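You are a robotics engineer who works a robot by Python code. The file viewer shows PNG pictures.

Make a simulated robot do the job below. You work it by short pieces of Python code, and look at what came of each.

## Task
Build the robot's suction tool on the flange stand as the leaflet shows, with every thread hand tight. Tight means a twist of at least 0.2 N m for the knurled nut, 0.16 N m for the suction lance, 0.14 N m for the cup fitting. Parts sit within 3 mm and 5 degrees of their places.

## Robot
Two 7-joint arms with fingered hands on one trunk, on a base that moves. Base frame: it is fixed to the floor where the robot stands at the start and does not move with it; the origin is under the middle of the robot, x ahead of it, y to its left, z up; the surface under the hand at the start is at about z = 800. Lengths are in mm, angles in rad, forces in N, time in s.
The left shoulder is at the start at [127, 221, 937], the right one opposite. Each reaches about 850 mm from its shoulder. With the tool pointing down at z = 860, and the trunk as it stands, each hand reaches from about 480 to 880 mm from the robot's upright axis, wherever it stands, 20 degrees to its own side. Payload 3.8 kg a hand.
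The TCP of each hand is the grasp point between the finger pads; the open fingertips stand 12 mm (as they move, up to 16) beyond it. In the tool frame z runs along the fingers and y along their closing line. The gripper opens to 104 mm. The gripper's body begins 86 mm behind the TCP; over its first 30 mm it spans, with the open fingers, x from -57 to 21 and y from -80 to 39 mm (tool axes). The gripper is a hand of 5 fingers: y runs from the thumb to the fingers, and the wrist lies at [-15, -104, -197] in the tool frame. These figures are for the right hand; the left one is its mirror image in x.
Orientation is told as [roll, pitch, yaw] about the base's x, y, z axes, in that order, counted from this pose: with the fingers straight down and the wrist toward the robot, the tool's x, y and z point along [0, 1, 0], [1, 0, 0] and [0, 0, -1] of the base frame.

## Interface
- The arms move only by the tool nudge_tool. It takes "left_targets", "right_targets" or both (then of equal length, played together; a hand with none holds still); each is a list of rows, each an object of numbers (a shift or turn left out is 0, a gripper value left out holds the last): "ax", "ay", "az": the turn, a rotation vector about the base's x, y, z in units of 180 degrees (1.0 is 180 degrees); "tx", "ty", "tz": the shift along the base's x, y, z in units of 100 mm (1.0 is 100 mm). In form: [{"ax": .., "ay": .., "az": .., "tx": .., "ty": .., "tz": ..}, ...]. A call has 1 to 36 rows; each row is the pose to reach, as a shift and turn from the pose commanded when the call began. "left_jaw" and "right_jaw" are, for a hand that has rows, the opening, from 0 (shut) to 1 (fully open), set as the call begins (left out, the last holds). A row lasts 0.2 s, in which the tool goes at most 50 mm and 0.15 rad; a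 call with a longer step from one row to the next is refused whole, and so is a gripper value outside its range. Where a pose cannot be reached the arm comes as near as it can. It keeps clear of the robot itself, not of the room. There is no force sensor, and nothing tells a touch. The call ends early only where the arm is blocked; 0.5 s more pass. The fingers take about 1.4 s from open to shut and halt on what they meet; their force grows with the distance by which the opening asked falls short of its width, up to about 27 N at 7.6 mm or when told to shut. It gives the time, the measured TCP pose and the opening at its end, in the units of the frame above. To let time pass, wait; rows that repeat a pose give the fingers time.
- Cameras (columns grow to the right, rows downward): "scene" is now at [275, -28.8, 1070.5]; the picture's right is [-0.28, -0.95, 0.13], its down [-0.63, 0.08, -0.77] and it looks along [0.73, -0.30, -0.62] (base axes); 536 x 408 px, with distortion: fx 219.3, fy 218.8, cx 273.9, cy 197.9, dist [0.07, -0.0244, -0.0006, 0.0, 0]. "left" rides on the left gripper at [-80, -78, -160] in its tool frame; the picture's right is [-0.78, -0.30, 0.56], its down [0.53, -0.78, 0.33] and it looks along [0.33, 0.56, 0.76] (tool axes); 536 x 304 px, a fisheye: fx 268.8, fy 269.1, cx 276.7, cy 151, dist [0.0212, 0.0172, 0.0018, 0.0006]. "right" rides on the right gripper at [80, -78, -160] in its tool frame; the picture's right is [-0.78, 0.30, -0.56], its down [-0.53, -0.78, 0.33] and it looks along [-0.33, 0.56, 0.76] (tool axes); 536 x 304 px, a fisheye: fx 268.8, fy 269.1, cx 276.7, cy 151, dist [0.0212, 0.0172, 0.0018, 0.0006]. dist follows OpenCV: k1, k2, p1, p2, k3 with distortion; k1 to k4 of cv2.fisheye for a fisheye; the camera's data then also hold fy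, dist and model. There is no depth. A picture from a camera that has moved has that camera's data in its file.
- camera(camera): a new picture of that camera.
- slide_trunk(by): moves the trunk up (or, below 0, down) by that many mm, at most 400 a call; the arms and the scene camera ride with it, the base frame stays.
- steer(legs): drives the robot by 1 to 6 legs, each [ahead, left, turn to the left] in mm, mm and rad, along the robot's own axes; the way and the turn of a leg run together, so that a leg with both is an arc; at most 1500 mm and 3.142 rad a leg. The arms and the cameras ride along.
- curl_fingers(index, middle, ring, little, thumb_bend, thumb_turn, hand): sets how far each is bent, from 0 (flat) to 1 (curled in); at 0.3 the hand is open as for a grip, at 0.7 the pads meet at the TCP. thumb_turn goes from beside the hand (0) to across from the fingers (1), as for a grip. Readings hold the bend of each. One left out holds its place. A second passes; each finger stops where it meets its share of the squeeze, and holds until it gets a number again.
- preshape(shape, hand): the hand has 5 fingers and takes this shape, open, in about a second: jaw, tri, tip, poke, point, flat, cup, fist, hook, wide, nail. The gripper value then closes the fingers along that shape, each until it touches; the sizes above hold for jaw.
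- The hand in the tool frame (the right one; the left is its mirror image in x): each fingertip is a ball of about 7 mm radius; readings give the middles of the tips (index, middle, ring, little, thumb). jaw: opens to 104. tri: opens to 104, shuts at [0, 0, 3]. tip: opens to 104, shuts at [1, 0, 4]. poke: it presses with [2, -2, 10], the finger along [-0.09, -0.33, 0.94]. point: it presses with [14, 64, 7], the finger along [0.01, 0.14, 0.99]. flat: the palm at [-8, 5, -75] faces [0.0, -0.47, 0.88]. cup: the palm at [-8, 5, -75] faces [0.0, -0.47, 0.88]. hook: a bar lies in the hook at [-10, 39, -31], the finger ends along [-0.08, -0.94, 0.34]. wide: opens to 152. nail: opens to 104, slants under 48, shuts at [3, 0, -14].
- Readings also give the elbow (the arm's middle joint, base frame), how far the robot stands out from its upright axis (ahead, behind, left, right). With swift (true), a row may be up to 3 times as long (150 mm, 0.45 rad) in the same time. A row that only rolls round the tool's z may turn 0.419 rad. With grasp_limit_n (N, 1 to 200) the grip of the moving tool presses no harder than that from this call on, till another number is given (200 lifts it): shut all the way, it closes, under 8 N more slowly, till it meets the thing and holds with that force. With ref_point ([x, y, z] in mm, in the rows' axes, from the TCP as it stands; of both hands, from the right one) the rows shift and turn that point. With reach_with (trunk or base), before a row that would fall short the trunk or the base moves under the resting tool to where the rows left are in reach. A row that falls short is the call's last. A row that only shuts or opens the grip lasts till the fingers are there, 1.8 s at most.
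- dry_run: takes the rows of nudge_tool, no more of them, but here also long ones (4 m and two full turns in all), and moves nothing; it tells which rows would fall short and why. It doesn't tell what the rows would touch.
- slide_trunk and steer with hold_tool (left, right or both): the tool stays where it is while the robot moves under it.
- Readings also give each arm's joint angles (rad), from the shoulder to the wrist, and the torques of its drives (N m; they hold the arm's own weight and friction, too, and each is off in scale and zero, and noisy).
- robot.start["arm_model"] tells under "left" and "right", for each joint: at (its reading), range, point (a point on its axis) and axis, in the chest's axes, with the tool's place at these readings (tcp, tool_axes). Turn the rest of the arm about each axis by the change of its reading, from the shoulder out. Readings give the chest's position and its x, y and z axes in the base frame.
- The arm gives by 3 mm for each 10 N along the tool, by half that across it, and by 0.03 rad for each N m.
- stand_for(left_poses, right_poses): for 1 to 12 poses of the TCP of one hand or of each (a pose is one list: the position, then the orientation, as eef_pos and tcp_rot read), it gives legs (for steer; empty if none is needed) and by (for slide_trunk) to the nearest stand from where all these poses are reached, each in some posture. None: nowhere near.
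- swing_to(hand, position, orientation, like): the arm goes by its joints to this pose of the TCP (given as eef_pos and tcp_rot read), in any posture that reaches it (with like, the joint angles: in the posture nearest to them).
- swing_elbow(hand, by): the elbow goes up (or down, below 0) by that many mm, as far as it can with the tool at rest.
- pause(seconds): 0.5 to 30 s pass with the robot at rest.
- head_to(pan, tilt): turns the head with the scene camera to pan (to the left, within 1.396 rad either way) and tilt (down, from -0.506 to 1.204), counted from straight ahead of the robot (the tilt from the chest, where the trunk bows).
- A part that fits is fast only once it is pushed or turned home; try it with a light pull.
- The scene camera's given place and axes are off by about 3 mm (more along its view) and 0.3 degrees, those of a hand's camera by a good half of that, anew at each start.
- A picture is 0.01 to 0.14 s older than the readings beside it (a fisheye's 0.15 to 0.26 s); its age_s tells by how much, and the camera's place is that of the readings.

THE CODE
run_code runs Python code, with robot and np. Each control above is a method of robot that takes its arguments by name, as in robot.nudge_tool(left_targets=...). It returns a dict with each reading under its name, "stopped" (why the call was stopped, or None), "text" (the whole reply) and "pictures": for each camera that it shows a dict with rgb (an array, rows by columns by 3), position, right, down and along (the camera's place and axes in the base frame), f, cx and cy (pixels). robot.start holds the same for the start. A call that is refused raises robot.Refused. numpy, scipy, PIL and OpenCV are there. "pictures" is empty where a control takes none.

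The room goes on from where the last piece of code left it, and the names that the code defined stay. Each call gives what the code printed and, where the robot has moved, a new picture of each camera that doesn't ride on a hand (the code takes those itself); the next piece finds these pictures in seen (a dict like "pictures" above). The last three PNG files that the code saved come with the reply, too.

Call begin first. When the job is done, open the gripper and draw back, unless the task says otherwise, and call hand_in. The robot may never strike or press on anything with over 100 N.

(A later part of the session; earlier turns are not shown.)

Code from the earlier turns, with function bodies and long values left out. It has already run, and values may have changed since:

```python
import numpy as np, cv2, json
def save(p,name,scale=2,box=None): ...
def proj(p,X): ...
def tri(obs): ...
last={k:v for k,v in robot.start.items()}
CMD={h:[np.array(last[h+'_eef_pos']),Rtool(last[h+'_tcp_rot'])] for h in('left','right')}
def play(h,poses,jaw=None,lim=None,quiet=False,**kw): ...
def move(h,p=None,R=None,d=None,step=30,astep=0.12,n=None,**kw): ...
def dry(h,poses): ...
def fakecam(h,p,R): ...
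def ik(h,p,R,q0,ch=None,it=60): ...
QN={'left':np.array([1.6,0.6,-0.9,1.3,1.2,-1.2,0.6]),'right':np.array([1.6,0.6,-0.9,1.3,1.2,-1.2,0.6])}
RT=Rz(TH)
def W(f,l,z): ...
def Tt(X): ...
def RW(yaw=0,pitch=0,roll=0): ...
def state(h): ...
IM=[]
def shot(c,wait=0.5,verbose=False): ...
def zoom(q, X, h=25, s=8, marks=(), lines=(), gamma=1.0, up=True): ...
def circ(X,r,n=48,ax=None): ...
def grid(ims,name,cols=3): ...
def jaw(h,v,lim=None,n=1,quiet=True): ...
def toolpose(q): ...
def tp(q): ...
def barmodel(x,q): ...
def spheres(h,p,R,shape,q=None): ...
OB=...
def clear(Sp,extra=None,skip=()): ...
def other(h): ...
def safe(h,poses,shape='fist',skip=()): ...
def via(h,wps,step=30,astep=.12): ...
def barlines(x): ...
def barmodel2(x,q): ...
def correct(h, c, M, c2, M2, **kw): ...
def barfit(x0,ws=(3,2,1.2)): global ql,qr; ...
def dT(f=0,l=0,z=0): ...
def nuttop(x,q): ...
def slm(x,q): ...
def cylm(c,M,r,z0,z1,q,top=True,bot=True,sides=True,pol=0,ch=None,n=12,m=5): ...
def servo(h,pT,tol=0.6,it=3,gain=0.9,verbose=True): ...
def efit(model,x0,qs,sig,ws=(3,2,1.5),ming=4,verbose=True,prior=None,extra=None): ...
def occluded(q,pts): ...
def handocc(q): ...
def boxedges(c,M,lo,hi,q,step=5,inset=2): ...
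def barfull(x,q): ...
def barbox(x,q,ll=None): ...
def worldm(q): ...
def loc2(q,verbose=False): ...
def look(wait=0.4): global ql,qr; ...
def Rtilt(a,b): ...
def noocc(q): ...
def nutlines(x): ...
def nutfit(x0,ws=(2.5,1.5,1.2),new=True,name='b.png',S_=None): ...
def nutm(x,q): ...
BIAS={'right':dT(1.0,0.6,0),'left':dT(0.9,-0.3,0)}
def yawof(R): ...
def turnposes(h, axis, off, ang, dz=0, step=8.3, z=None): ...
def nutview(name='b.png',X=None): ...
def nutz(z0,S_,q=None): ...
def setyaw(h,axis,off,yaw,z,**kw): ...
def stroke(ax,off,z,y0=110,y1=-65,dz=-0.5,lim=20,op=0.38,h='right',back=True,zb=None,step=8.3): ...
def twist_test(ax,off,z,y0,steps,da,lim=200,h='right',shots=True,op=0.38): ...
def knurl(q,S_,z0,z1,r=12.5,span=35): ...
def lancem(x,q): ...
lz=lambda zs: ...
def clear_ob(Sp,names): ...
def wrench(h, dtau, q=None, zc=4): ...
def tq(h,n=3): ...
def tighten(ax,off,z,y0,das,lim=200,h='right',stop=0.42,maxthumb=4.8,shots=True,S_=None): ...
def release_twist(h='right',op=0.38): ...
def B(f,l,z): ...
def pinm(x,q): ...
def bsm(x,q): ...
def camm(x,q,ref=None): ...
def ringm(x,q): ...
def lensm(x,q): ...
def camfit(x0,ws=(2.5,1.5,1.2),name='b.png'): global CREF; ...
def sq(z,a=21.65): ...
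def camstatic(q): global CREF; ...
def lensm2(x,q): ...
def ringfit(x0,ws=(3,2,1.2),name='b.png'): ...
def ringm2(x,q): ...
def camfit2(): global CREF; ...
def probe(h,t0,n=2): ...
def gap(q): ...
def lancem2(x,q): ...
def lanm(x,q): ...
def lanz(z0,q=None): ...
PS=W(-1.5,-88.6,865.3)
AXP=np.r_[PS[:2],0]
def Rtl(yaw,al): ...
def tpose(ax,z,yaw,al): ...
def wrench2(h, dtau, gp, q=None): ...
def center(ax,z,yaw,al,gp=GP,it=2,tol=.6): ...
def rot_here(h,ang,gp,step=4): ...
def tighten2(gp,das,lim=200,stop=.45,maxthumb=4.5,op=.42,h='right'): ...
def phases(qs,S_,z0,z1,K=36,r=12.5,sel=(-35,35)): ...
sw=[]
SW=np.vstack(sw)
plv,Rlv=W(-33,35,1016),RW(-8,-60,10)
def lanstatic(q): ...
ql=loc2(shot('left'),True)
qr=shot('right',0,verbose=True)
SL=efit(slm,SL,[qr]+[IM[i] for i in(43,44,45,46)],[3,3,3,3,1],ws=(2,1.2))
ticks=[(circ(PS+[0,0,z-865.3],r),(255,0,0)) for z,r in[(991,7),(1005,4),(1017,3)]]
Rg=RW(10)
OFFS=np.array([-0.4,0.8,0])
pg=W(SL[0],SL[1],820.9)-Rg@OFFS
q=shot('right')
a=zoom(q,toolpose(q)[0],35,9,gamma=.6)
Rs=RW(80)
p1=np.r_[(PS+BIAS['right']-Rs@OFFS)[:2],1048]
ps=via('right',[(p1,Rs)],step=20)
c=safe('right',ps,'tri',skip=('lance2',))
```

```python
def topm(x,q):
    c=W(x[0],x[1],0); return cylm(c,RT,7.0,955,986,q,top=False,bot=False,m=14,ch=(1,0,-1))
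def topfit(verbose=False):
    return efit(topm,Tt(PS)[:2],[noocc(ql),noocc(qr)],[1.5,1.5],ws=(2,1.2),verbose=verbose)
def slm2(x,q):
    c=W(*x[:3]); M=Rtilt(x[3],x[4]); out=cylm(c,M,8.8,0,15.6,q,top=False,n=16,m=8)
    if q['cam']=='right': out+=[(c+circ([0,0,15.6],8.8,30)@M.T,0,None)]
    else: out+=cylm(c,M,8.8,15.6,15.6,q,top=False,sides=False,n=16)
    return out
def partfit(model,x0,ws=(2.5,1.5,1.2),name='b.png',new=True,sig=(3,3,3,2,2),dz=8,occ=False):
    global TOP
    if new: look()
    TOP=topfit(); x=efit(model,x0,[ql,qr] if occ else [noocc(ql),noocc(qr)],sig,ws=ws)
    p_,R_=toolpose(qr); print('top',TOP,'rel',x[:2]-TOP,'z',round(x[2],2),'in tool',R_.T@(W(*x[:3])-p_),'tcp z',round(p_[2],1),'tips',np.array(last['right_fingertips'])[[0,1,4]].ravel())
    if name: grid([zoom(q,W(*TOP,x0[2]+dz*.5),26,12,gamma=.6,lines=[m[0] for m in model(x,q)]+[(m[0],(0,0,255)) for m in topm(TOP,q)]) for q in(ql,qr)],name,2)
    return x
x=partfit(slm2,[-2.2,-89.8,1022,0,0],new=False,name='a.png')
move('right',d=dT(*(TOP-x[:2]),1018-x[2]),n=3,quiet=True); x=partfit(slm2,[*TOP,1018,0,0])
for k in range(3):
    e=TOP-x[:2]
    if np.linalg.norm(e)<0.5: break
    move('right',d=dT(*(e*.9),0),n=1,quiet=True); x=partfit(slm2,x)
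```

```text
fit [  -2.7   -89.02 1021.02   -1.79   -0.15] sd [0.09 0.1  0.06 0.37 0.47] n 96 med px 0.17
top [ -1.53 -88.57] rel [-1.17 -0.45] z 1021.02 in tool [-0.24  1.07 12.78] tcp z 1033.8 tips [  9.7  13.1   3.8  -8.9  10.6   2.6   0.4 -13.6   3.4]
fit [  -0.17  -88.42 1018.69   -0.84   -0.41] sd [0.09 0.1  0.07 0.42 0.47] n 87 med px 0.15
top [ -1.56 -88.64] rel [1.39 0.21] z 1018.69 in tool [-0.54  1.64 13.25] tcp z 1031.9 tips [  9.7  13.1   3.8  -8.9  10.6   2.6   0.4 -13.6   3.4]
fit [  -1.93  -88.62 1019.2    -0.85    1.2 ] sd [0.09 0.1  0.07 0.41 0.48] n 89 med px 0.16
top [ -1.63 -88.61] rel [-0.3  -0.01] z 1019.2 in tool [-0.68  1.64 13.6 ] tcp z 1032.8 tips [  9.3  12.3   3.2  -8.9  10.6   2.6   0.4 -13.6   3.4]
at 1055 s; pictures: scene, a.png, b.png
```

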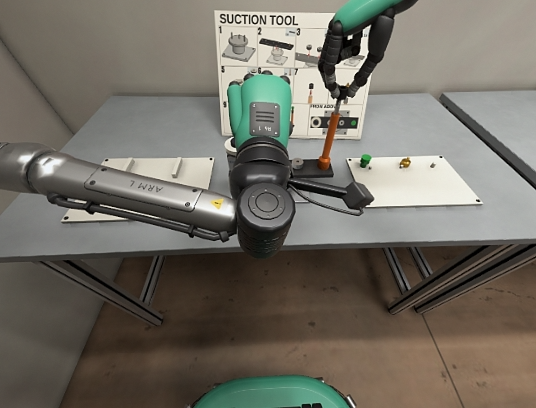

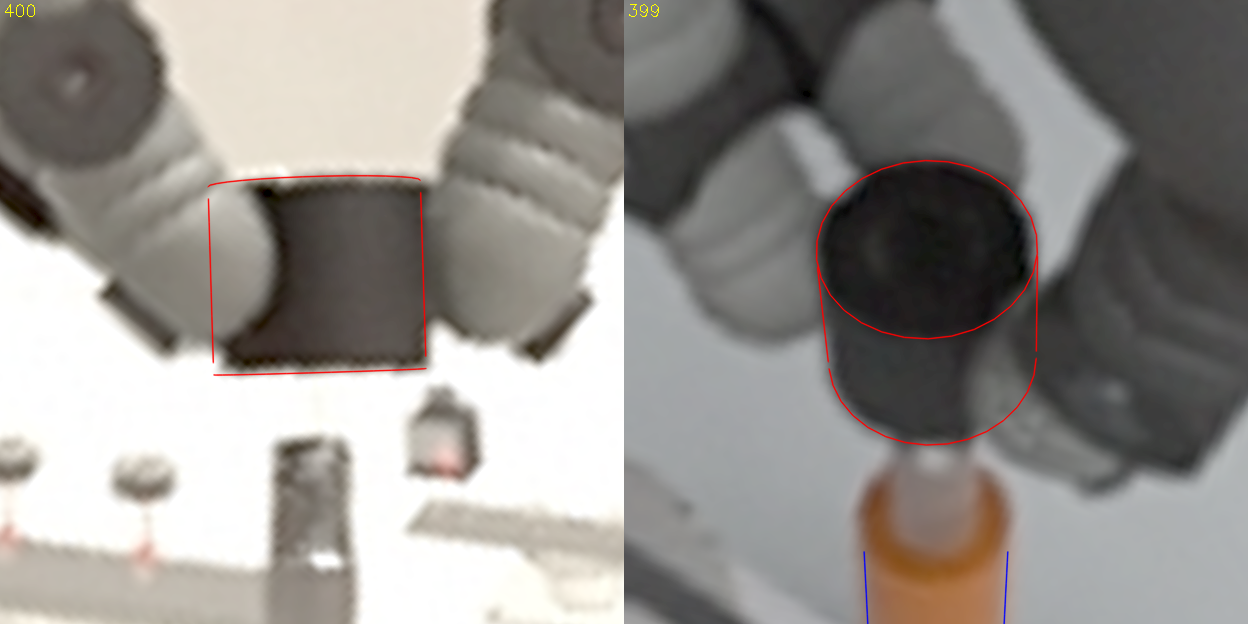

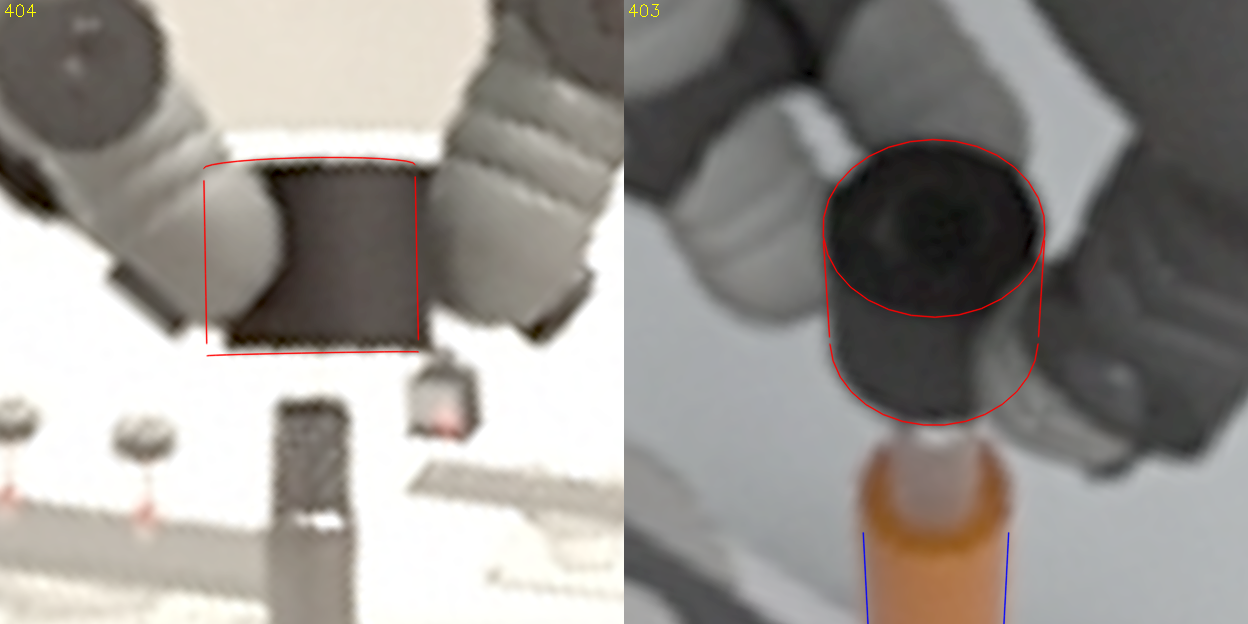

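```python
def slm2(x,q):
    c=W(*x[:3]); M=Rtilt(x[3],x[4])
    if q['cam']=='right': return cylm(c,M,8.7,0,15.2,q,top=False,n=16,m=8)+[(c+circ([0,0,15.2],8.7,30)@M.T,0,None)]
    a=cylm(c,M,8.55,0,1.6,q,top=False,n=16,m=10); b=cylm(c,M,8.55,15,15,q,top=False,sides=False,n=16)
    return [(a[0][0][3:-3],0,None),a[1],a[2],(b[0][0][6:-3],0,None)]
x=partfit(slm2,[TOP[0]-1.6,TOP[1]-1,1019.6,0,0],new=False,name='a.png',ws=(1.5,1.2))
for k in range(3):
    e=TOP-x[:2]
    if np.linalg.norm(e)<0.5: break
    move('right',d=dT(*(e*.85),-0.8 if k==0 else 0),n=1,quiet=True); x=partfit(slm2,x+np.r_[e*.8,0,0,0])
```

```text
fit [  -2.56  -89.71 1019.81   -2.56   -0.9 ] sd [0.17 0.07 0.13 0.49 0.96] n 73 med px 0.32
top [ -1.63 -88.61] rel [-0.93 -1.1 ] z 1019.81 in tool [-0.26  0.45 12.99] tcp z 1032.8 tips [  9.3  12.3   3.2  -8.9  10.6   2.6   0.4 -13.6   3.4]
fit [  -1.74  -88.66 1018.93   -3.02    1.33] sd [0.13 0.07 0.1  0.42 0.64] n 91 med px 0.3
top [ -1.52 -88.6 ] rel [-0.21 -0.06] z 1018.93 in tool [-0.07  0.54 12.34] tcp z 1031.3 tips [  9.3  12.3   3.2  -8.9  10.6   2.6   0.4 -13.6   3.4]
at 1056 s; pictures: scene, a.png, b.png
```

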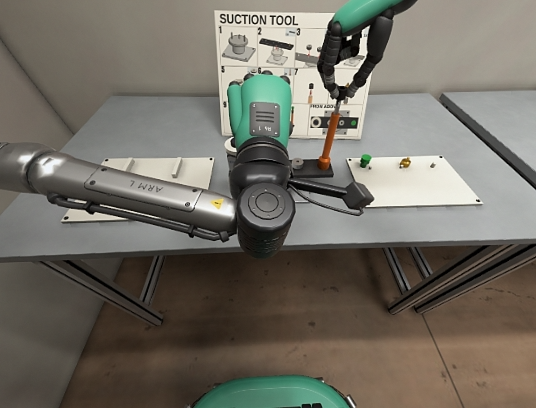

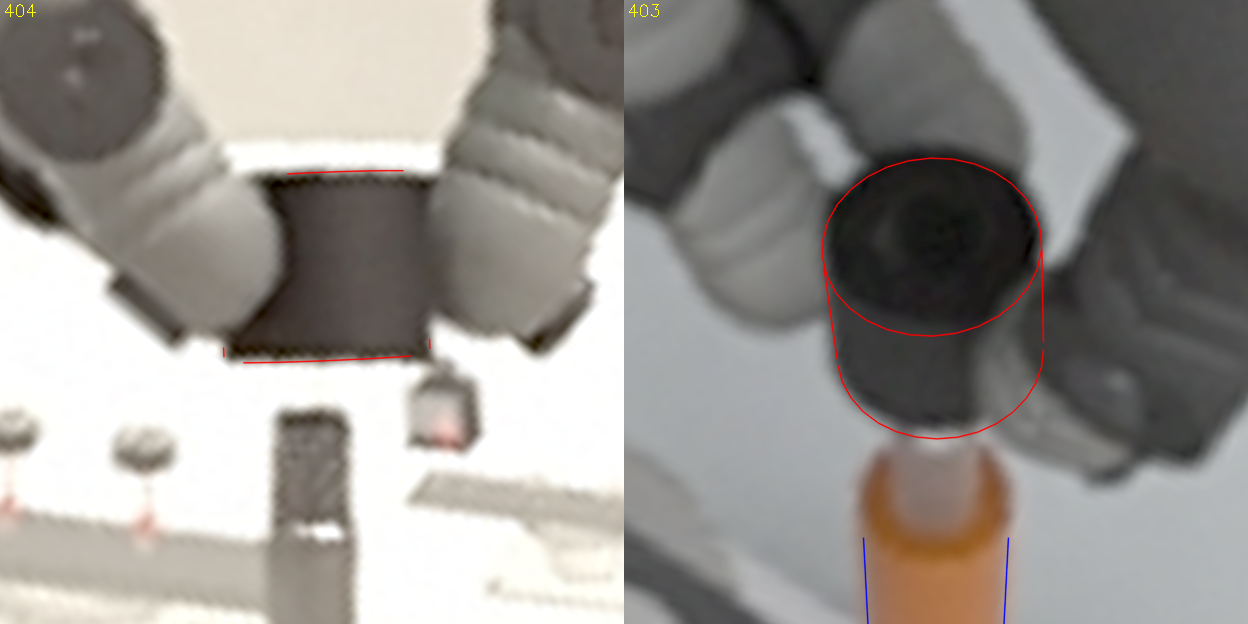

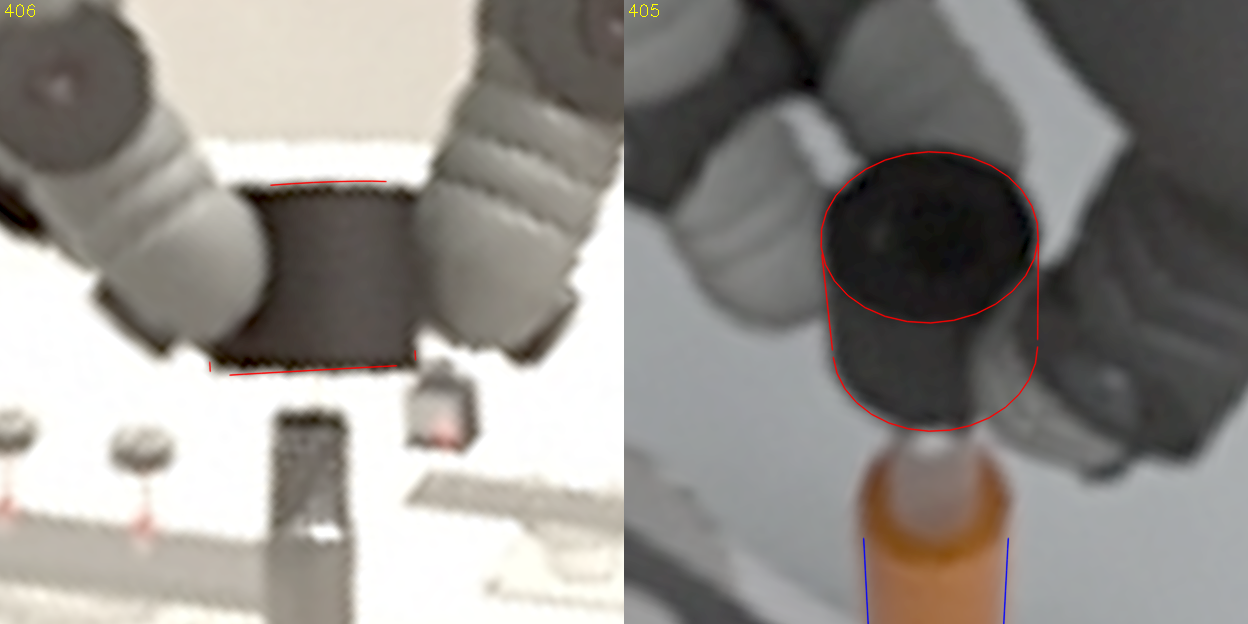

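```python
t0=tq('right',3); x[3:]=0
for dz in(-3,-4,-5,-5,-5,-4,-2.5,-2,-2):
    move('right',d=[0,0,dz],n=3,quiet=True); w=wrench('right',tq('right',2)-t0)
    x=partfit(slm2,[*TOP,max(989.8,x[2]+dz*(1 if w[5]<2 else .3)),0,0],sig=(2,2,3,.7,.7)); print('   F',w[:3],CMD['right'][0][2])
    if w[5]>3: break
    e=TOP-x[:2]
    if np.linalg.norm(e)>0.8 and x[2]>1005: move('right',d=dT(*(e*.6),0),n=1,quiet=True)
```

```text
fit [  -1.88  -88.66 1015.9    -2.64    1.1 ] sd [0.13 0.07 0.11 0.42 0.67] n 89 med px 0.3
top [ -1.51 -88.59] rel [-0.37 -0.07] z 1015.9 in tool [-0.17  0.68 12.36] tcp z 1028.3 tips [  9.3  12.3   3.2  -8.9  10.6   2.6   0.4 -13.6   3.4]
   F [ 0.05  0.32 -0.26] 1029.1760347969391
fit [  -1.49  -89.32 1011.74   -3.2     0.55] sd [0.13 0.07 0.11 0.42 0.58] n 87 med px 0.3
top [ -1.6  -88.61] rel [ 0.11 -0.72] z 1011.74 in tool [-0.34  0.58 12.49] tcp z 1024.2 tips [  9.3  12.3   3.2  -8.9  10.6   2.6   0.4 -13.6   3.4]
   F [-0.1  -0.17  0.36] 1025.1760347969391
fit [  -1.88  -88.37 1006.54   -2.96    0.72] sd [0.1  0.07 0.1  0.43 0.59] n 90 med px 0.3
top [ -1.67 -88.67] rel [-0.21  0.3 ] z 1006.54 in tool [-0.13  0.4  12.12] tcp z 1018.7 tips [  9.3  12.3   3.2  -8.9  10.6   2.6   0.4 -13.6   3.4]
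   F [0.14 0.05 0.12] 1020.1760347969391
fit [  -2.13  -88.42 1006.46   -2.98    0.9 ] sd [0.11 0.07 0.1  0.41 0.58] n 88 med px 0.27
top [ -1.64 -88.66] rel [-0.49  0.24] z 1006.46 in tool [ 0.23  0.33 11.29] tcp z 1017.8 tips [  7.8  11.6   3.   -9.1  10.2   3.3   0.4 -13.6   3.4]
   F [-0.93 -0.04 -5.49] 1015.1760347969391
at 1065 s; pictures: scene, b.png
```

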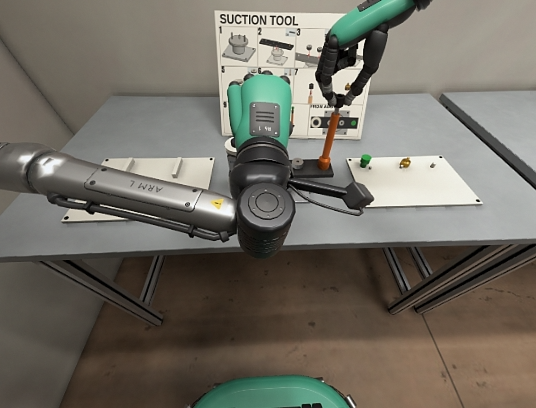

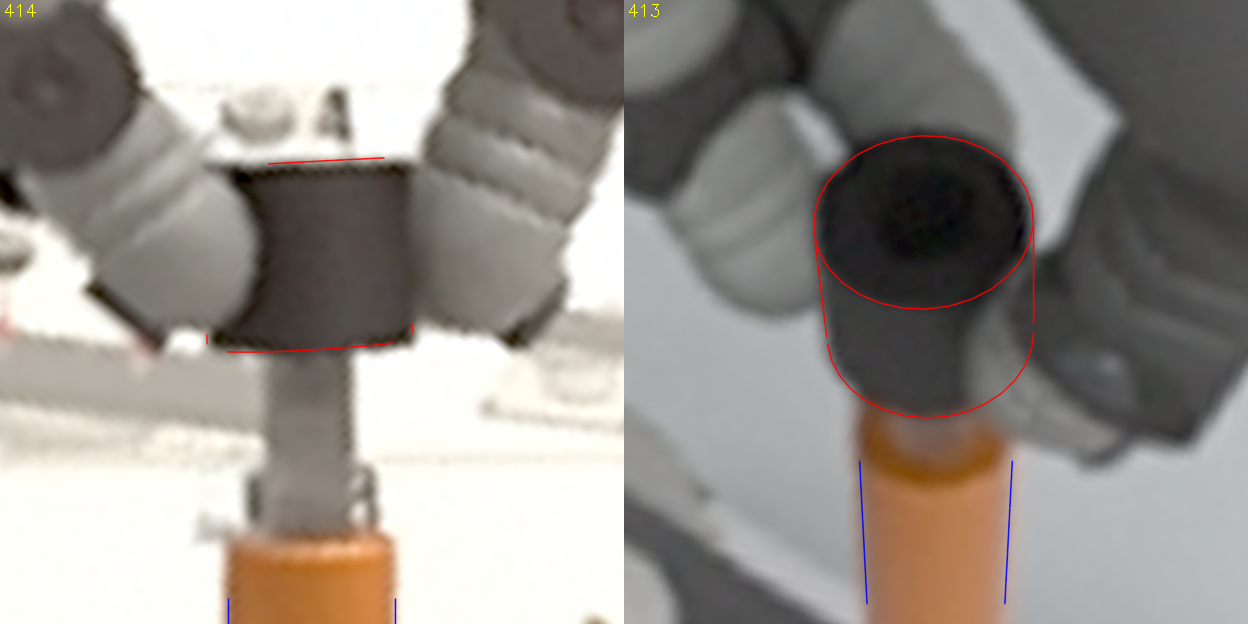

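```python
p0,R_=CMD['right']; p0=p0+[0,0,0.5]
ps=[(p0+dT(r*np.cos(a),r*np.sin(a),0),R_) for r,a in zip(np.r_[np.linspace(.5,1.6,12),np.linspace(1.6,0,6)],np.linspace(0,4*np.pi,18))]
play('right',ps); w=wrench('right',tq('right',2)-t0)
x=partfit(slm2,[*TOP,x[2]-1,0,0],sig=(2,2,3,.7,.7),ws=(4,2.5,1.5,1.2)); print('   F',w[:3],CMD['right'][0][2])
```

```text
right T[  -0.95  -88.02 1017.  ] rpy [-0.1 -0.2 79.9] err [-0.83 -0.9   1.32] rot [ 0.15 -0.14 -0.1 ] w 10.3 t 1068.7
fit [  -2.19  -88.59 1006.56   -2.44    0.98] sd [0.11 0.07 0.11 0.4  0.6 ] n 86 med px 0.25
top [ -1.61 -88.55] rel [-0.58 -0.04] z 1006.56 in tool [-0.06  0.3  11.46] tcp z 1018.0 tips [  7.8  11.6   3.   -9.1  10.2   3.3   0.4 -13.6   3.4]
   F [-0.18  0.31 -4.69] 1015.6760347969391
at 1070 s; pictures: scene, b.png
```

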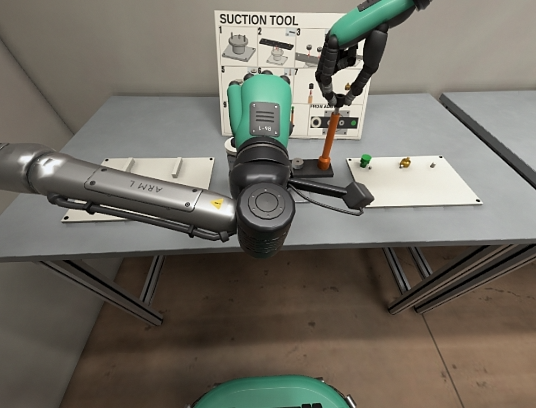

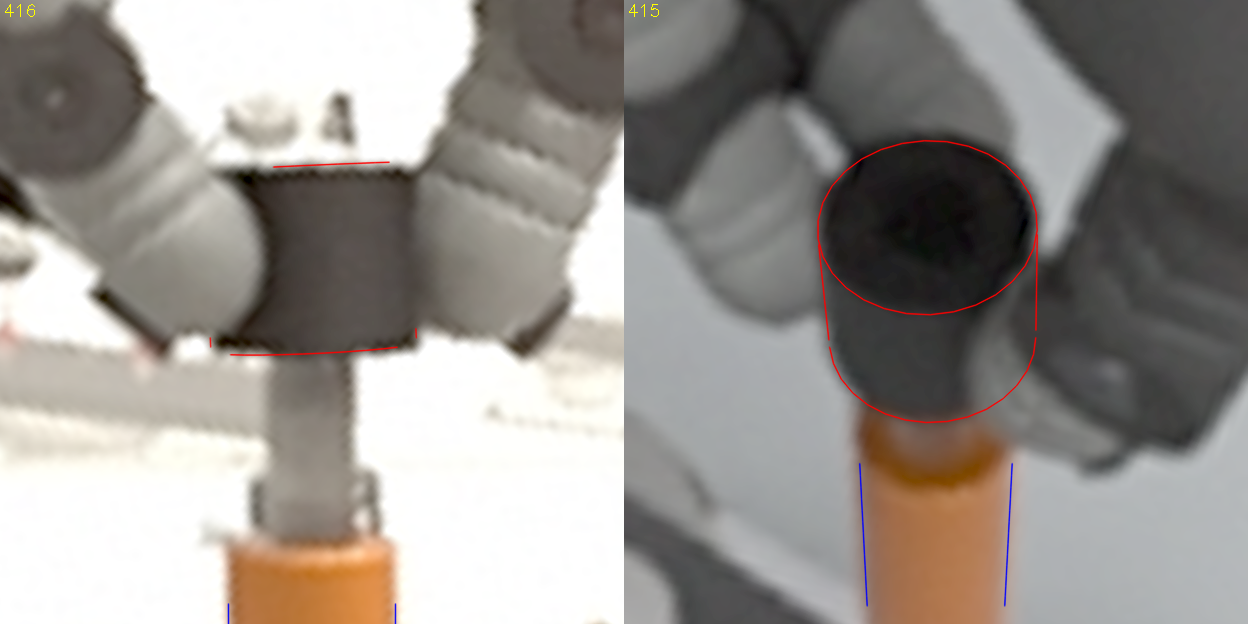

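```python
move('right',d=[0,0,5],n=3,quiet=True); x=partfit(slm2,[*x[:2],1007.5,0,0],sig=(2,2,3,.7,.7),name=None)
for k in range(3):
    e=TOP+[0.2,0]-x[:2]
    if np.linalg.norm(e)<0.3: break
    move('right',d=dT(*(e*.9),0),n=1,quiet=True); x=partfit(slm2,[*TOP,x[2],0,0],sig=(2,2,3,.7,.7),name='a.png')
t0=tq('right',3)
move('right',d=[0,0,-4.5],n=4,quiet=True); w=wrench('right',tq('right',2)-t0)
x=partfit(slm2,[*TOP,max(1003,x[2]-4.5*(1 if w[5]<2 else .3)),0,0],sig=(2,2,3,.7,.7),ws=(3,2,1.2)); print('   F',w[:3],CMD['right'][0][2])
```

```text
fit [  -1.08  -88.56 1007.34   -3.5    -0.4 ] sd [0.12 0.07 0.11 0.42 0.52] n 87 med px 0.31
top [ -1.52 -88.55] rel [ 0.44 -0.01] z 1007.34 in tool [-0.4   0.46 12.34] tcp z 1019.7 tips [  9.2  10.9   4.7  -8.8  10.    2.8  -0.7 -13.5   2.8]
fit [  -1.64  -88.61 1003.64   -2.22    0.53] sd [0.13 0.07 0.13 0.44 0.56] n 89 med px 0.29
top [ -1.55 -88.57] rel [-0.09 -0.04] z 1003.64 in tool [ 0.24  0.42 11.48] tcp z 1015.1 tips [  9.   12.1   3.8  -8.5   9.6   2.5  -0.2 -12.9   3. ]
   F [-0.35  0.02 -0.55] 1016.1760347969391
at 1075 s; pictures: scene, b.png
```

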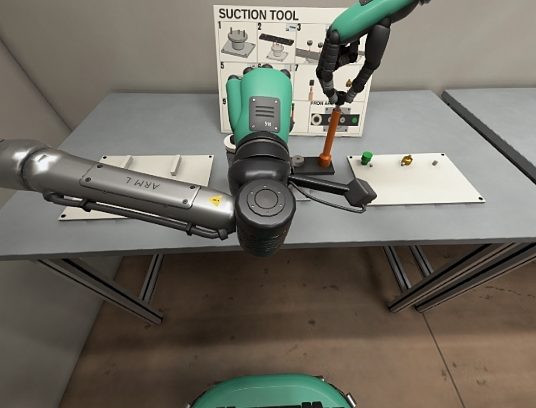

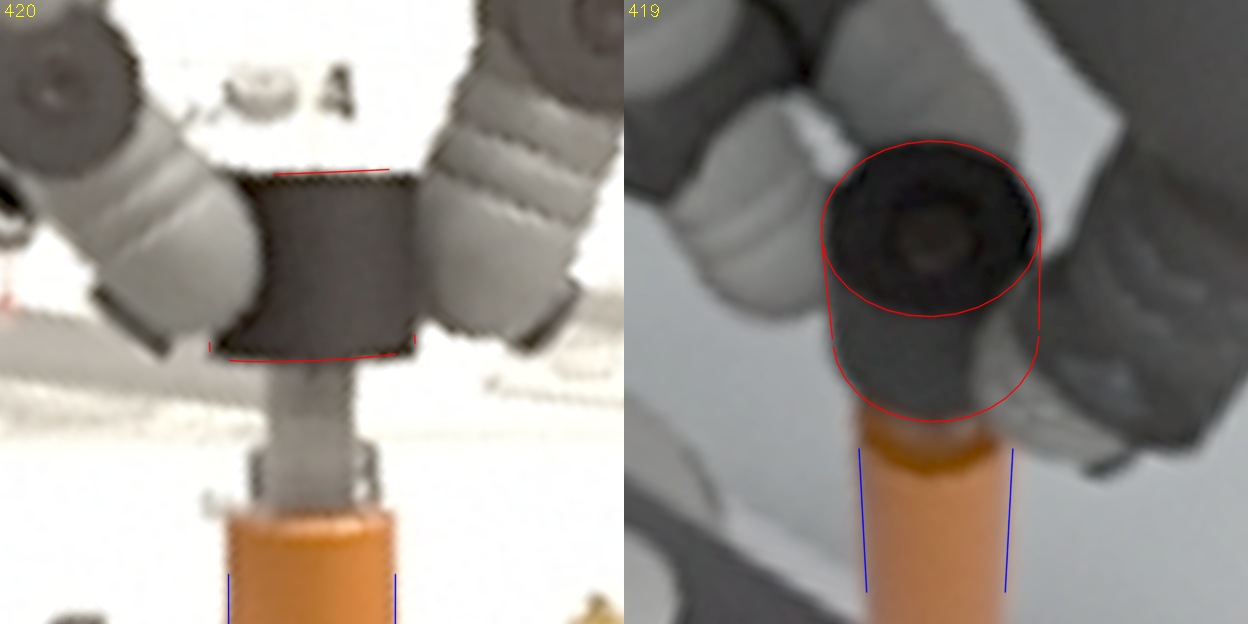

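```python
for dz in(-4,-4,-3,-2,-2,-2,-2,-2):
    move('right',d=[0,0,dz],n=3,quiet=True); w=wrench('right',tq('right',2)-t0)
    x=partfit(slm2,[*TOP,max(990.3,x[2]+dz*(1 if w[5]<2 else .3)),0,0],sig=(2,2,3,.7,.7)); print('   F',w[:3],CMD['right'][0][2])
    if w[5]>6: break
```

```text
fit [ -1.74 -88.4  999.76  -2.16   0.9 ] sd [0.12 0.08 0.12 0.43 0.62] n 87 med px 0.27
top [ -1.67 -88.64] rel [-0.06  0.24] z 999.76 in tool [ 0.23  0.44 11.41] tcp z 1011.2 tips [  9.   12.1   3.8  -8.5   9.6   2.5  -0.2 -12.9   3. ]
   F [-0.6  -0.02 -0.71] 1012.1760347969391
fit [ -1.9  -88.82 996.44  -1.56   1.24] sd [0.11 0.07 0.17 0.51 0.55] n 81 med px 0.21
top [ -1.65 -88.62] rel [-0.25 -0.2 ] z 996.44 in tool [ 0.28  0.66 10.91] tcp z 1007.4 tips [  9.   12.1   3.8  -9.4  10.6   3.3  -0.2 -12.9   3. ]
   F [-0.02 -0.09 -0.12] 1008.1760347969391
fit [ -1.39 -89.04 992.87  -2.14   1.88] sd [0.1  0.06 0.14 0.41 0.55] n 84 med px 0.19
top [ -1.77 -88.55] rel [ 0.37 -0.48] z 992.87 in tool [ 0.12  0.74 11.47] tcp z 1004.3 tips [  9.   12.1   3.8  -9.4  10.6   3.3  -0.2 -12.9   3. ]
   F [ 0.21 -0.2  -0.02] 1005.1760347969391
fit [ -0.95 -88.17 990.44  -0.09   1.33] sd [0.13 0.07 0.11 0.35 0.59] n 72 med px 0.17
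top [ -1.65 -88.57] rel [0.7  0.41] z 990.44 in tool [-0.38  1.72 12.39] tcp z 1002.8 tips [  9.   12.1   3.8  -9.4  10.6   3.3  -0.2 -12.9   3. ]
   F [ 0.36 -0.21 -0.12] 1003.1760347969391
fit [ -1.6  -89.11 990.41  -2.15   1.02] sd [0.1  0.06 0.12 0.41 0.59] n 83 med px 0.2
top [ -1.63 -88.54] rel [ 0.03 -0.57] z 990.41 in tool [-0.26  0.5  10.98] tcp z 1001.4 tips [  8.9  11.9   2.6  -8.6   8.5   3.   -1.5 -12.8   2.7]
   F [ 0.    0.16 -2.57] 1001.1760347969391
fit [ -1.95 -89.14 990.31  -2.92   1.1 ] sd [0.11 0.07 0.12 0.45 0.59] n 70 med px 0.22
top [ -1.74 -88.56] rel [-0.21 -0.58] z 990.31 in tool [-0.25  0.18 10.31] tcp z 1000.6 tips [  9.2  12.    3.8  -8.6   8.5   3.   -1.5 -12.8   2.7]
   F [-1.31  0.85 -5.64] 999.1760347969391
fit [ -1.89 -88.85 990.66  -1.07   0.29] sd [0.1  0.07 0.1  0.42 0.46] n 78 med px 0.17
top [ -1.67 -88.57] rel [-0.22 -0.28] z 990.66 in tool [-0.24  0.49  9.94] tcp z 1000.6 tips [  8.5  11.3   3.   -8.6   8.5   3.   -1.5 -12.8   2.7]
   F [-0.48  0.79 -6.8 ] 997.1760347969391
at 1088 s; pictures: scene, b.png
```

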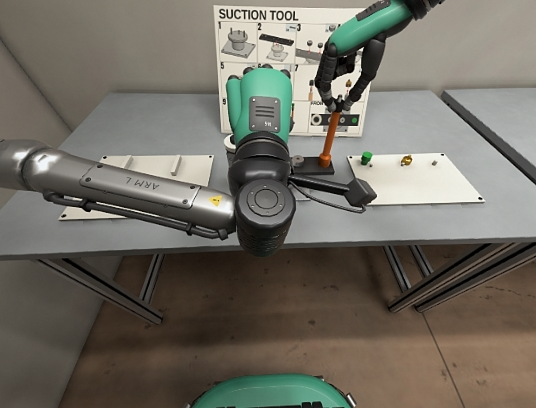

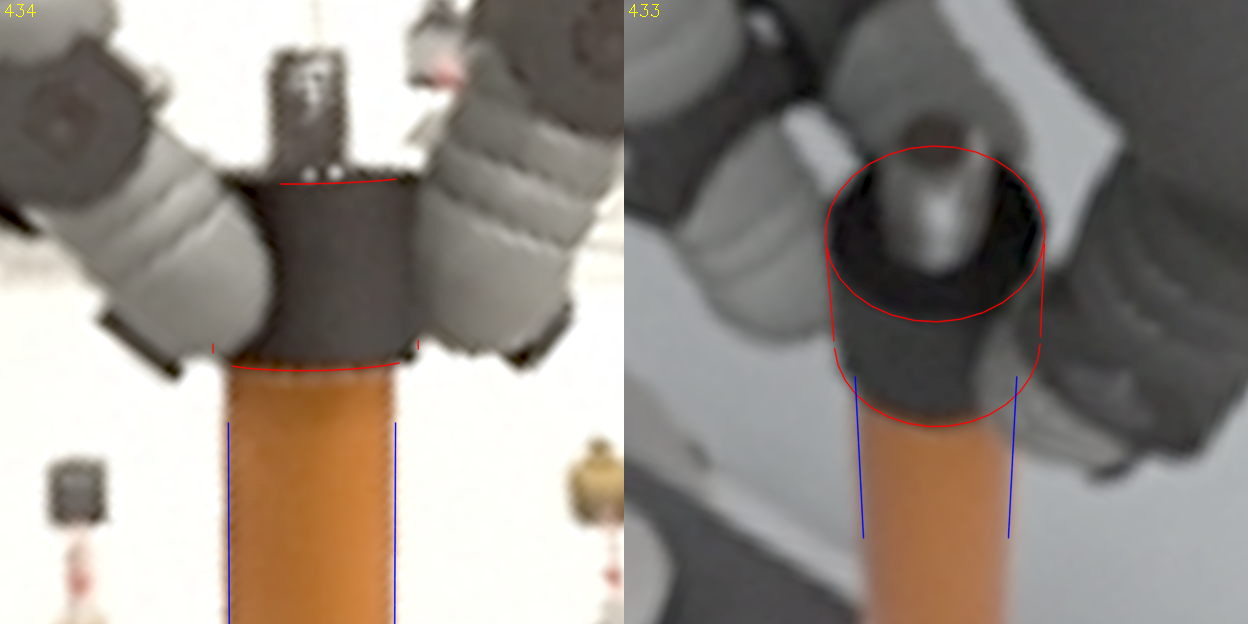

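```python
move('right',d=[0,0,4],n=2,quiet=True); jaw('right',0.36,n=2); move('right',d=[0,0,45],step=10,quiet=True)
ql=loc2(shot('left')); a=zoom(ql,PS+[0,0,138],(22,22),9,gamma=.8)
OB['lance2']+=[(PS+[0,0,133],10)]
ps=via('right',[(W(10,-200,1040),RW(40)),(W(50,-300,900),RW(0))]); safe('right',ps,'tri'); play('right',ps,quiet=True)
ids=[]
for f,l,z,y in[(50,-300,880,0),(60,-290,880,-60),(50,-310,880,70)]:
    move('right',W(f,l,z),RW(y),quiet=True); q=shot('right',verbose=True); q['occ']=handocc(q); ids.append(q['id'])
grid([a]+[zoom(IM[i],W(54,-323,818),22,9,gamma=.8) for i in ids+[45,340]],'a.png',3)
grid([zoom(IM[i],W(60,-215,822),22,9,gamma=.8) for i in ids+[19,47,99]],'b.png',3)
```

```text
clear [13, 14, 25, 41, 60, 79, 89, 106, 115, 92, 68, 45] ikerr 0 q [ 2.11  1.19 -1.84  1.68  1.35 -1.    0.56]
loc ['rFL', 'rBL'] [ 1.21  0.82 -0.89] [ 0.04 -0.02 -0.04] res 0.1
loc ['rBL'] [ 1.52  0.58 -0.02] [ 0.03 -0.05  0.  ] res 0.05
loc ['sBR', 'rFL'] [0.71 0.03 0.01] [-0.   -0.02 -0.03] res 0.04
at 1104 s; pictures: scene, a.png, b.png
```

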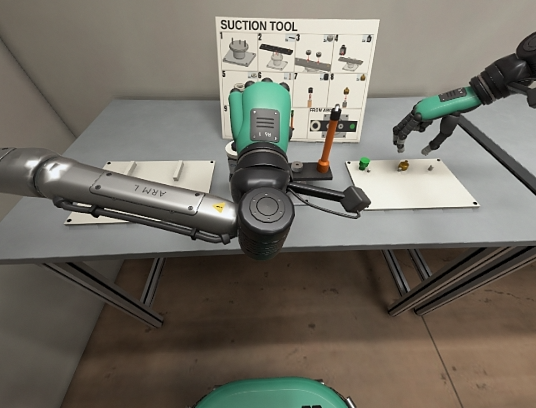

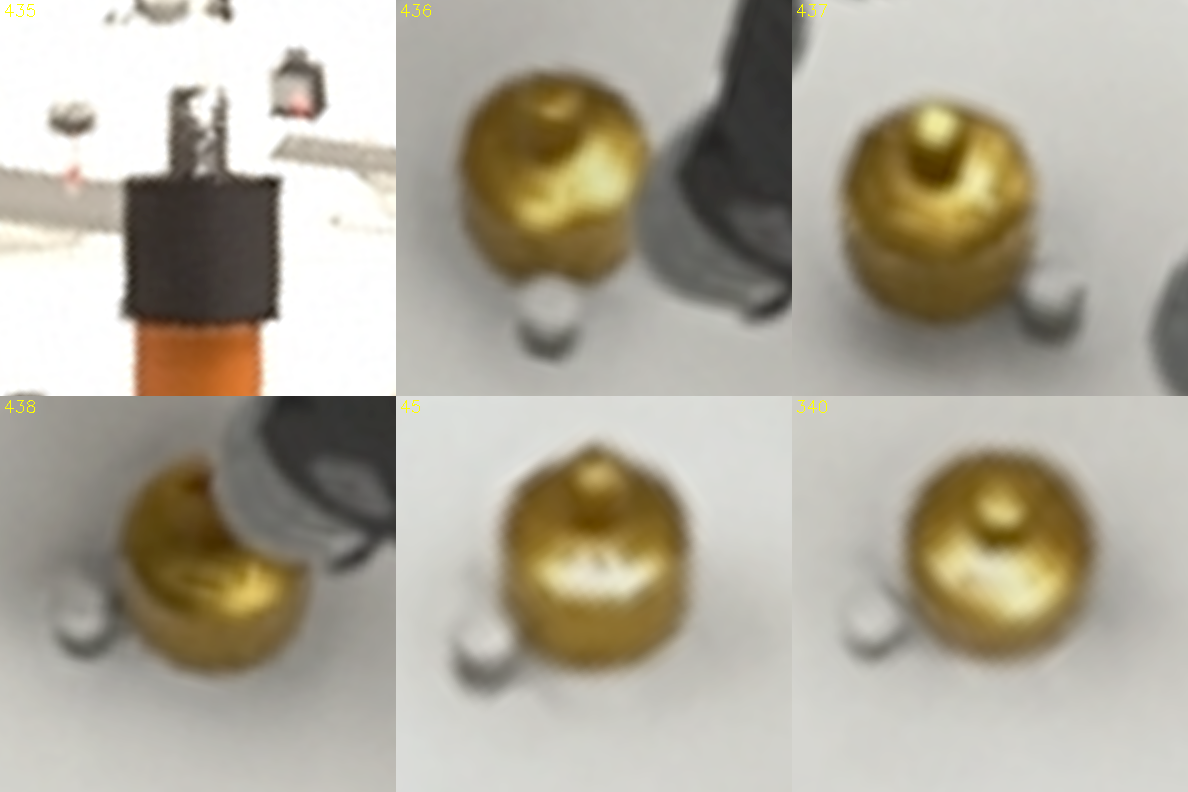

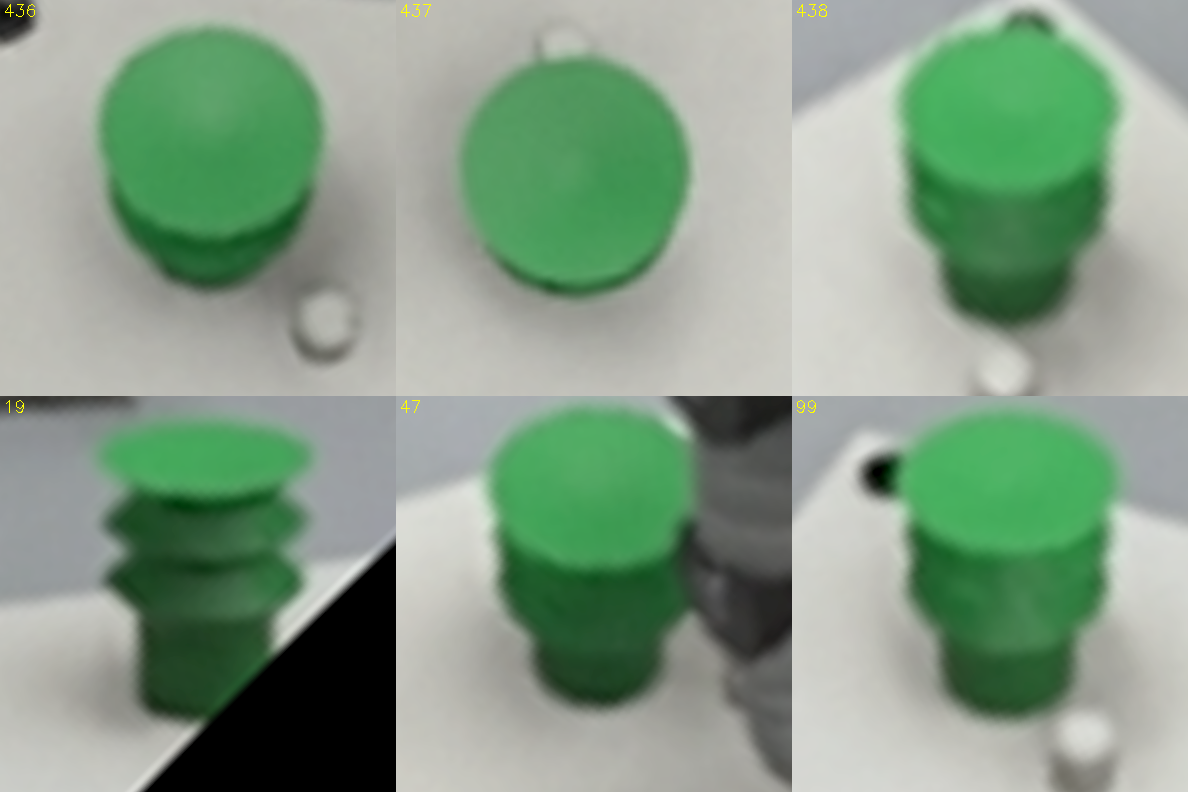

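```python
BR=(1,0.5,-1.5); GR=(-1,2,-1)
def fitm0(x,q):
    c=W(x[0],x[1],0); return cylm(c,RT,x[2],808.3,x[3],q,ch=BR,n=14,m=4)
XF=efit(fitm0,[54.5,-322,10.3,821],[IM[i] for i in(436,437,438)]+[noocc(IM[i]) for i in(45,340,46,44)],[2,2,1,3],ws=(2.5,1.5,1.2))
def cupm0(x,q):
    c=W(x[0],x[1],0); return [(circ(c+[0,0,x[2]],x[3],30)[:],0,GR)]+([] if q['id']==437 else cylm(c,RT,x[4],808.3,812,q,top=False,sides=False,ch=GR))
XG=efit(cupm0,[60,-216,838,11.8,7.7],[noocc(IM[i]) for i in(436,437,438,19,99,43,44)],[2,2,3,1,1],ws=(2.5,1.5,1.2))
def px2uv(q,X,h,s,px):
    X=np.array(X,float); a=X-q['position']; a/=np.linalg.norm(a); r=np.cross(a,[0,0,1.]); r/=np.linalg.norm(r); d=np.cross(a,r)
    return proj(q,X+r*((px[0]+.5)/s-h)+d*((px[1]+.5)/s-h))
Xc=W(54,-323,818); pegF,e=tri([(IM[i],px2uv(IM[i],Xc,22,9,p_)) for i,p_ in[(436,(549-396,305)),(437,(1053-792,287)),(438,(83,605-396)),(45,(485-396,640-396)),(340,(872-792,620-396))]]); print('peg F',Tt(pegF),e)
barb,e=tri([(IM[i],px2uv(IM[i],Xc,22,9,p_)) for i,p_ in[(436,(557-396,110)),(437,(934-792,124)),(45,(597-396,472-396)),(340,(1000-792,507-396))]]); print('barb',Tt(barb),e)
Xc=W(60,-215,822); pegG,e=tri([(IM[i],px2uv(IM[i],Xc,22,9,p_)) for i,p_ in[(436,(326,318)),(438,(1003-792,368)),(99,(1084-792,733-396))]]); print('peg G',Tt(pegG),e)
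grid([zoom(IM[i],W(54,-323,818),22,9,gamma=.8,lines=[m[0] for m in fitm0(XF,IM[i])]) for i in(436,437,45)]+[zoom(IM[i],Xc,22,9,gamma=.8,lines=[m[0] for m in cupm0(XG,IM[i])]+[circ(W(XG[0],XG[1],z),11) for z in(823.5,830.5) if i==19]) for i in(436,19,99)],'a.png',3)
```

```text
fit [  59.75 -322.96    9.71  822.3 ] sd [0.08 0.06 0.06 0.22] n 214 med px 0.31
fit [  61.49 -216.32  837.55   11.85    6.6 ] sd [0.05 0.04 0.06 0.03 0.07] n 264 med px 0.19
peg F [  49.58 -310.88  815.59] [0.57, 0.58, 0.13, 0.15, 0.53]
barb [  59.19 -323.3   832.39] [1.08, 1.19, 0.21, 0.33]
peg G [  49.55 -230.76  816.02] [0.31, 0.2, 0.34]
at 1104 s; pictures: a.png
```

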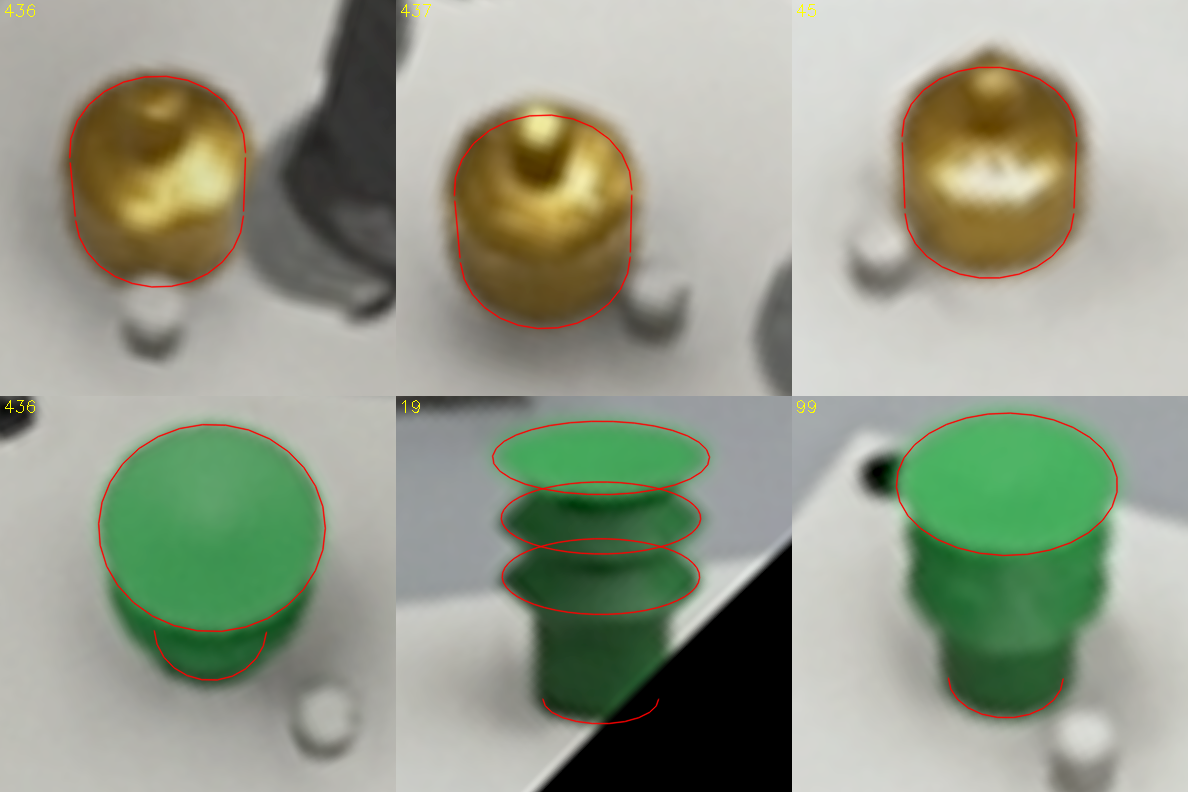

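```python
import inspect
print(state('right'), state('left'))
print(XF, XG, PS, AXP)
```

```text
right T[  49.03 -311.91  879.3 ] rpy [-0.1 -0.2 70. ] err [-0.97 -1.91 -0.7 ] rot [ 0.2  -0.13 -0.02] w 37.3 t 1103.7 left T[ -34.65   34.32 1015.5 ] rpy [  9.7 -60.1  -7.8] err [-1.65 -0.68 -0.5 ] rot [-0.17 -0.08 -0.04] w 95.9 t 1103.7
[  59.75 -322.96    9.71  822.3 ] [  61.49 -216.32  837.55   11.85    6.6 ] [ 668.57 -257.22  865.3 ] [ 668.57 -257.22    0.  ]
at 1104 s; pictures: none, as the robot has not moved
```

```python
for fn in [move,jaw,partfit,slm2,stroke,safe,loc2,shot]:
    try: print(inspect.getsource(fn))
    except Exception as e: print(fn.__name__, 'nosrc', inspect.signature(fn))
print(OB.keys())
q=shot('right'); save(q,'a',2)
grid([zoom(q,W(59.7,-323,820),25,10)],'b',1)
```

```text
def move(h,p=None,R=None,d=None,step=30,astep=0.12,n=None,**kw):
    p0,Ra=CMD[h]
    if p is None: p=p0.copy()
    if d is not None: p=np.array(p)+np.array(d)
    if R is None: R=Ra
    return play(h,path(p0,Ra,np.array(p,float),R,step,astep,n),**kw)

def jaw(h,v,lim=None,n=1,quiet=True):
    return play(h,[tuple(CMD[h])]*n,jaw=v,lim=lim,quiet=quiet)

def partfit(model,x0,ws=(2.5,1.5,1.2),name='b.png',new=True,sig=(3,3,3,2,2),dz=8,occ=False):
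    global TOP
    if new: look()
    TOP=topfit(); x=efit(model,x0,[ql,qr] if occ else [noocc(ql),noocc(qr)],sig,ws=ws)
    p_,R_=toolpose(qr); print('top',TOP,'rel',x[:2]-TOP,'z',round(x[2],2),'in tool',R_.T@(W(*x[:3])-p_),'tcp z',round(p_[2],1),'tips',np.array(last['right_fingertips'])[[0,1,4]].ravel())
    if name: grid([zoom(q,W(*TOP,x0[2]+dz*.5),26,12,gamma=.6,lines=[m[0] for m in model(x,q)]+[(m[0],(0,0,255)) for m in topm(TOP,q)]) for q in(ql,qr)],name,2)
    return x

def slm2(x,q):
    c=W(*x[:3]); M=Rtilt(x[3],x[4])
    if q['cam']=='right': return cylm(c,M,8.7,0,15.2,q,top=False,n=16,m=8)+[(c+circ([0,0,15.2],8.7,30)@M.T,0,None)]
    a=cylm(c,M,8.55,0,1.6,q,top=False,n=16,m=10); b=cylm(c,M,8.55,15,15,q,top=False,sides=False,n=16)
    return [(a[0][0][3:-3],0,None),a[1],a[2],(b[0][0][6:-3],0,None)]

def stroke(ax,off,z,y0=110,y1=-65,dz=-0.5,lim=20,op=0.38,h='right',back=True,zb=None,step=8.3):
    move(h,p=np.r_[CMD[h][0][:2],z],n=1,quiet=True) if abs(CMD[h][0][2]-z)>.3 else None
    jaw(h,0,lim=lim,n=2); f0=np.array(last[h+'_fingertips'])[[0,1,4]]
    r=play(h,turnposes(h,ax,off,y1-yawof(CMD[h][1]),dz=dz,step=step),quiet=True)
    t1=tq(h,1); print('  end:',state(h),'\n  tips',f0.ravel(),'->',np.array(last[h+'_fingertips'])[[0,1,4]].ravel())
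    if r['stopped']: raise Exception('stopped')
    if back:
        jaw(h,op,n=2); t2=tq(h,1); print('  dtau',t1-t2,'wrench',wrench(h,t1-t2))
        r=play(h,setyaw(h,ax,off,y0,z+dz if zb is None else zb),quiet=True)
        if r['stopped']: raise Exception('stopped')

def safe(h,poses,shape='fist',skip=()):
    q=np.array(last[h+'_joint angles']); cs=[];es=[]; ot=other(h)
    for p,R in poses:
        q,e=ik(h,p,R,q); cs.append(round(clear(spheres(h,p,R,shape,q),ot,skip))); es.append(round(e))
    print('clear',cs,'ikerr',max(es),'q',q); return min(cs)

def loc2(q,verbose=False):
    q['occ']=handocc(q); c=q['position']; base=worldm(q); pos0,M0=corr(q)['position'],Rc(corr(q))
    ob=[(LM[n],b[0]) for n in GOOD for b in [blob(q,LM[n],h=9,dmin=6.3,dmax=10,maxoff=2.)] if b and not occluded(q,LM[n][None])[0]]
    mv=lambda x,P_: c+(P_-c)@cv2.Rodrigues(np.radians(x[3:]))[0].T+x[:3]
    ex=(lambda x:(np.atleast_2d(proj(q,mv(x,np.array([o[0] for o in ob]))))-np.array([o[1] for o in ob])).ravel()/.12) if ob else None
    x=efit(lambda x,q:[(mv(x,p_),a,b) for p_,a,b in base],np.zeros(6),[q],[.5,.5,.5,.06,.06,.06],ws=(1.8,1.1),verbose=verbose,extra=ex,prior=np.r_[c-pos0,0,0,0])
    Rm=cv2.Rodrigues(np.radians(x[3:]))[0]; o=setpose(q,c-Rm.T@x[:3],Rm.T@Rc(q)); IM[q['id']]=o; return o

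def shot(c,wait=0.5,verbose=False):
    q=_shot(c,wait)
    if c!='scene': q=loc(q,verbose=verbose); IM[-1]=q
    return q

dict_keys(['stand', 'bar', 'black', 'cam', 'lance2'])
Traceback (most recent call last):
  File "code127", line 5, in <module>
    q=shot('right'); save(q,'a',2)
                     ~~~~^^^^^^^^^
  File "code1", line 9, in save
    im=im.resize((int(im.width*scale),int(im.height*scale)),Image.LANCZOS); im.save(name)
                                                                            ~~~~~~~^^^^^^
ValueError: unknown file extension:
at 1104 s; pictures: scene
```

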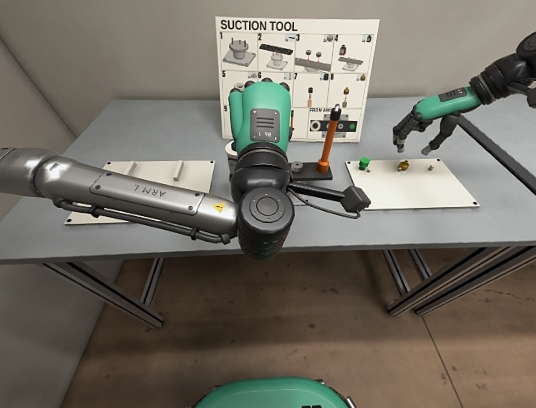

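```python
save(q,'a.png',2)
grid([zoom(q,W(59.7,-323,820),25,12,gamma=.7),zoom(q,W(61.5,-216.3,822),25,12,gamma=.7)],'b.png',2)
```

```text
at 1104 s; pictures: a.png, b.png
```

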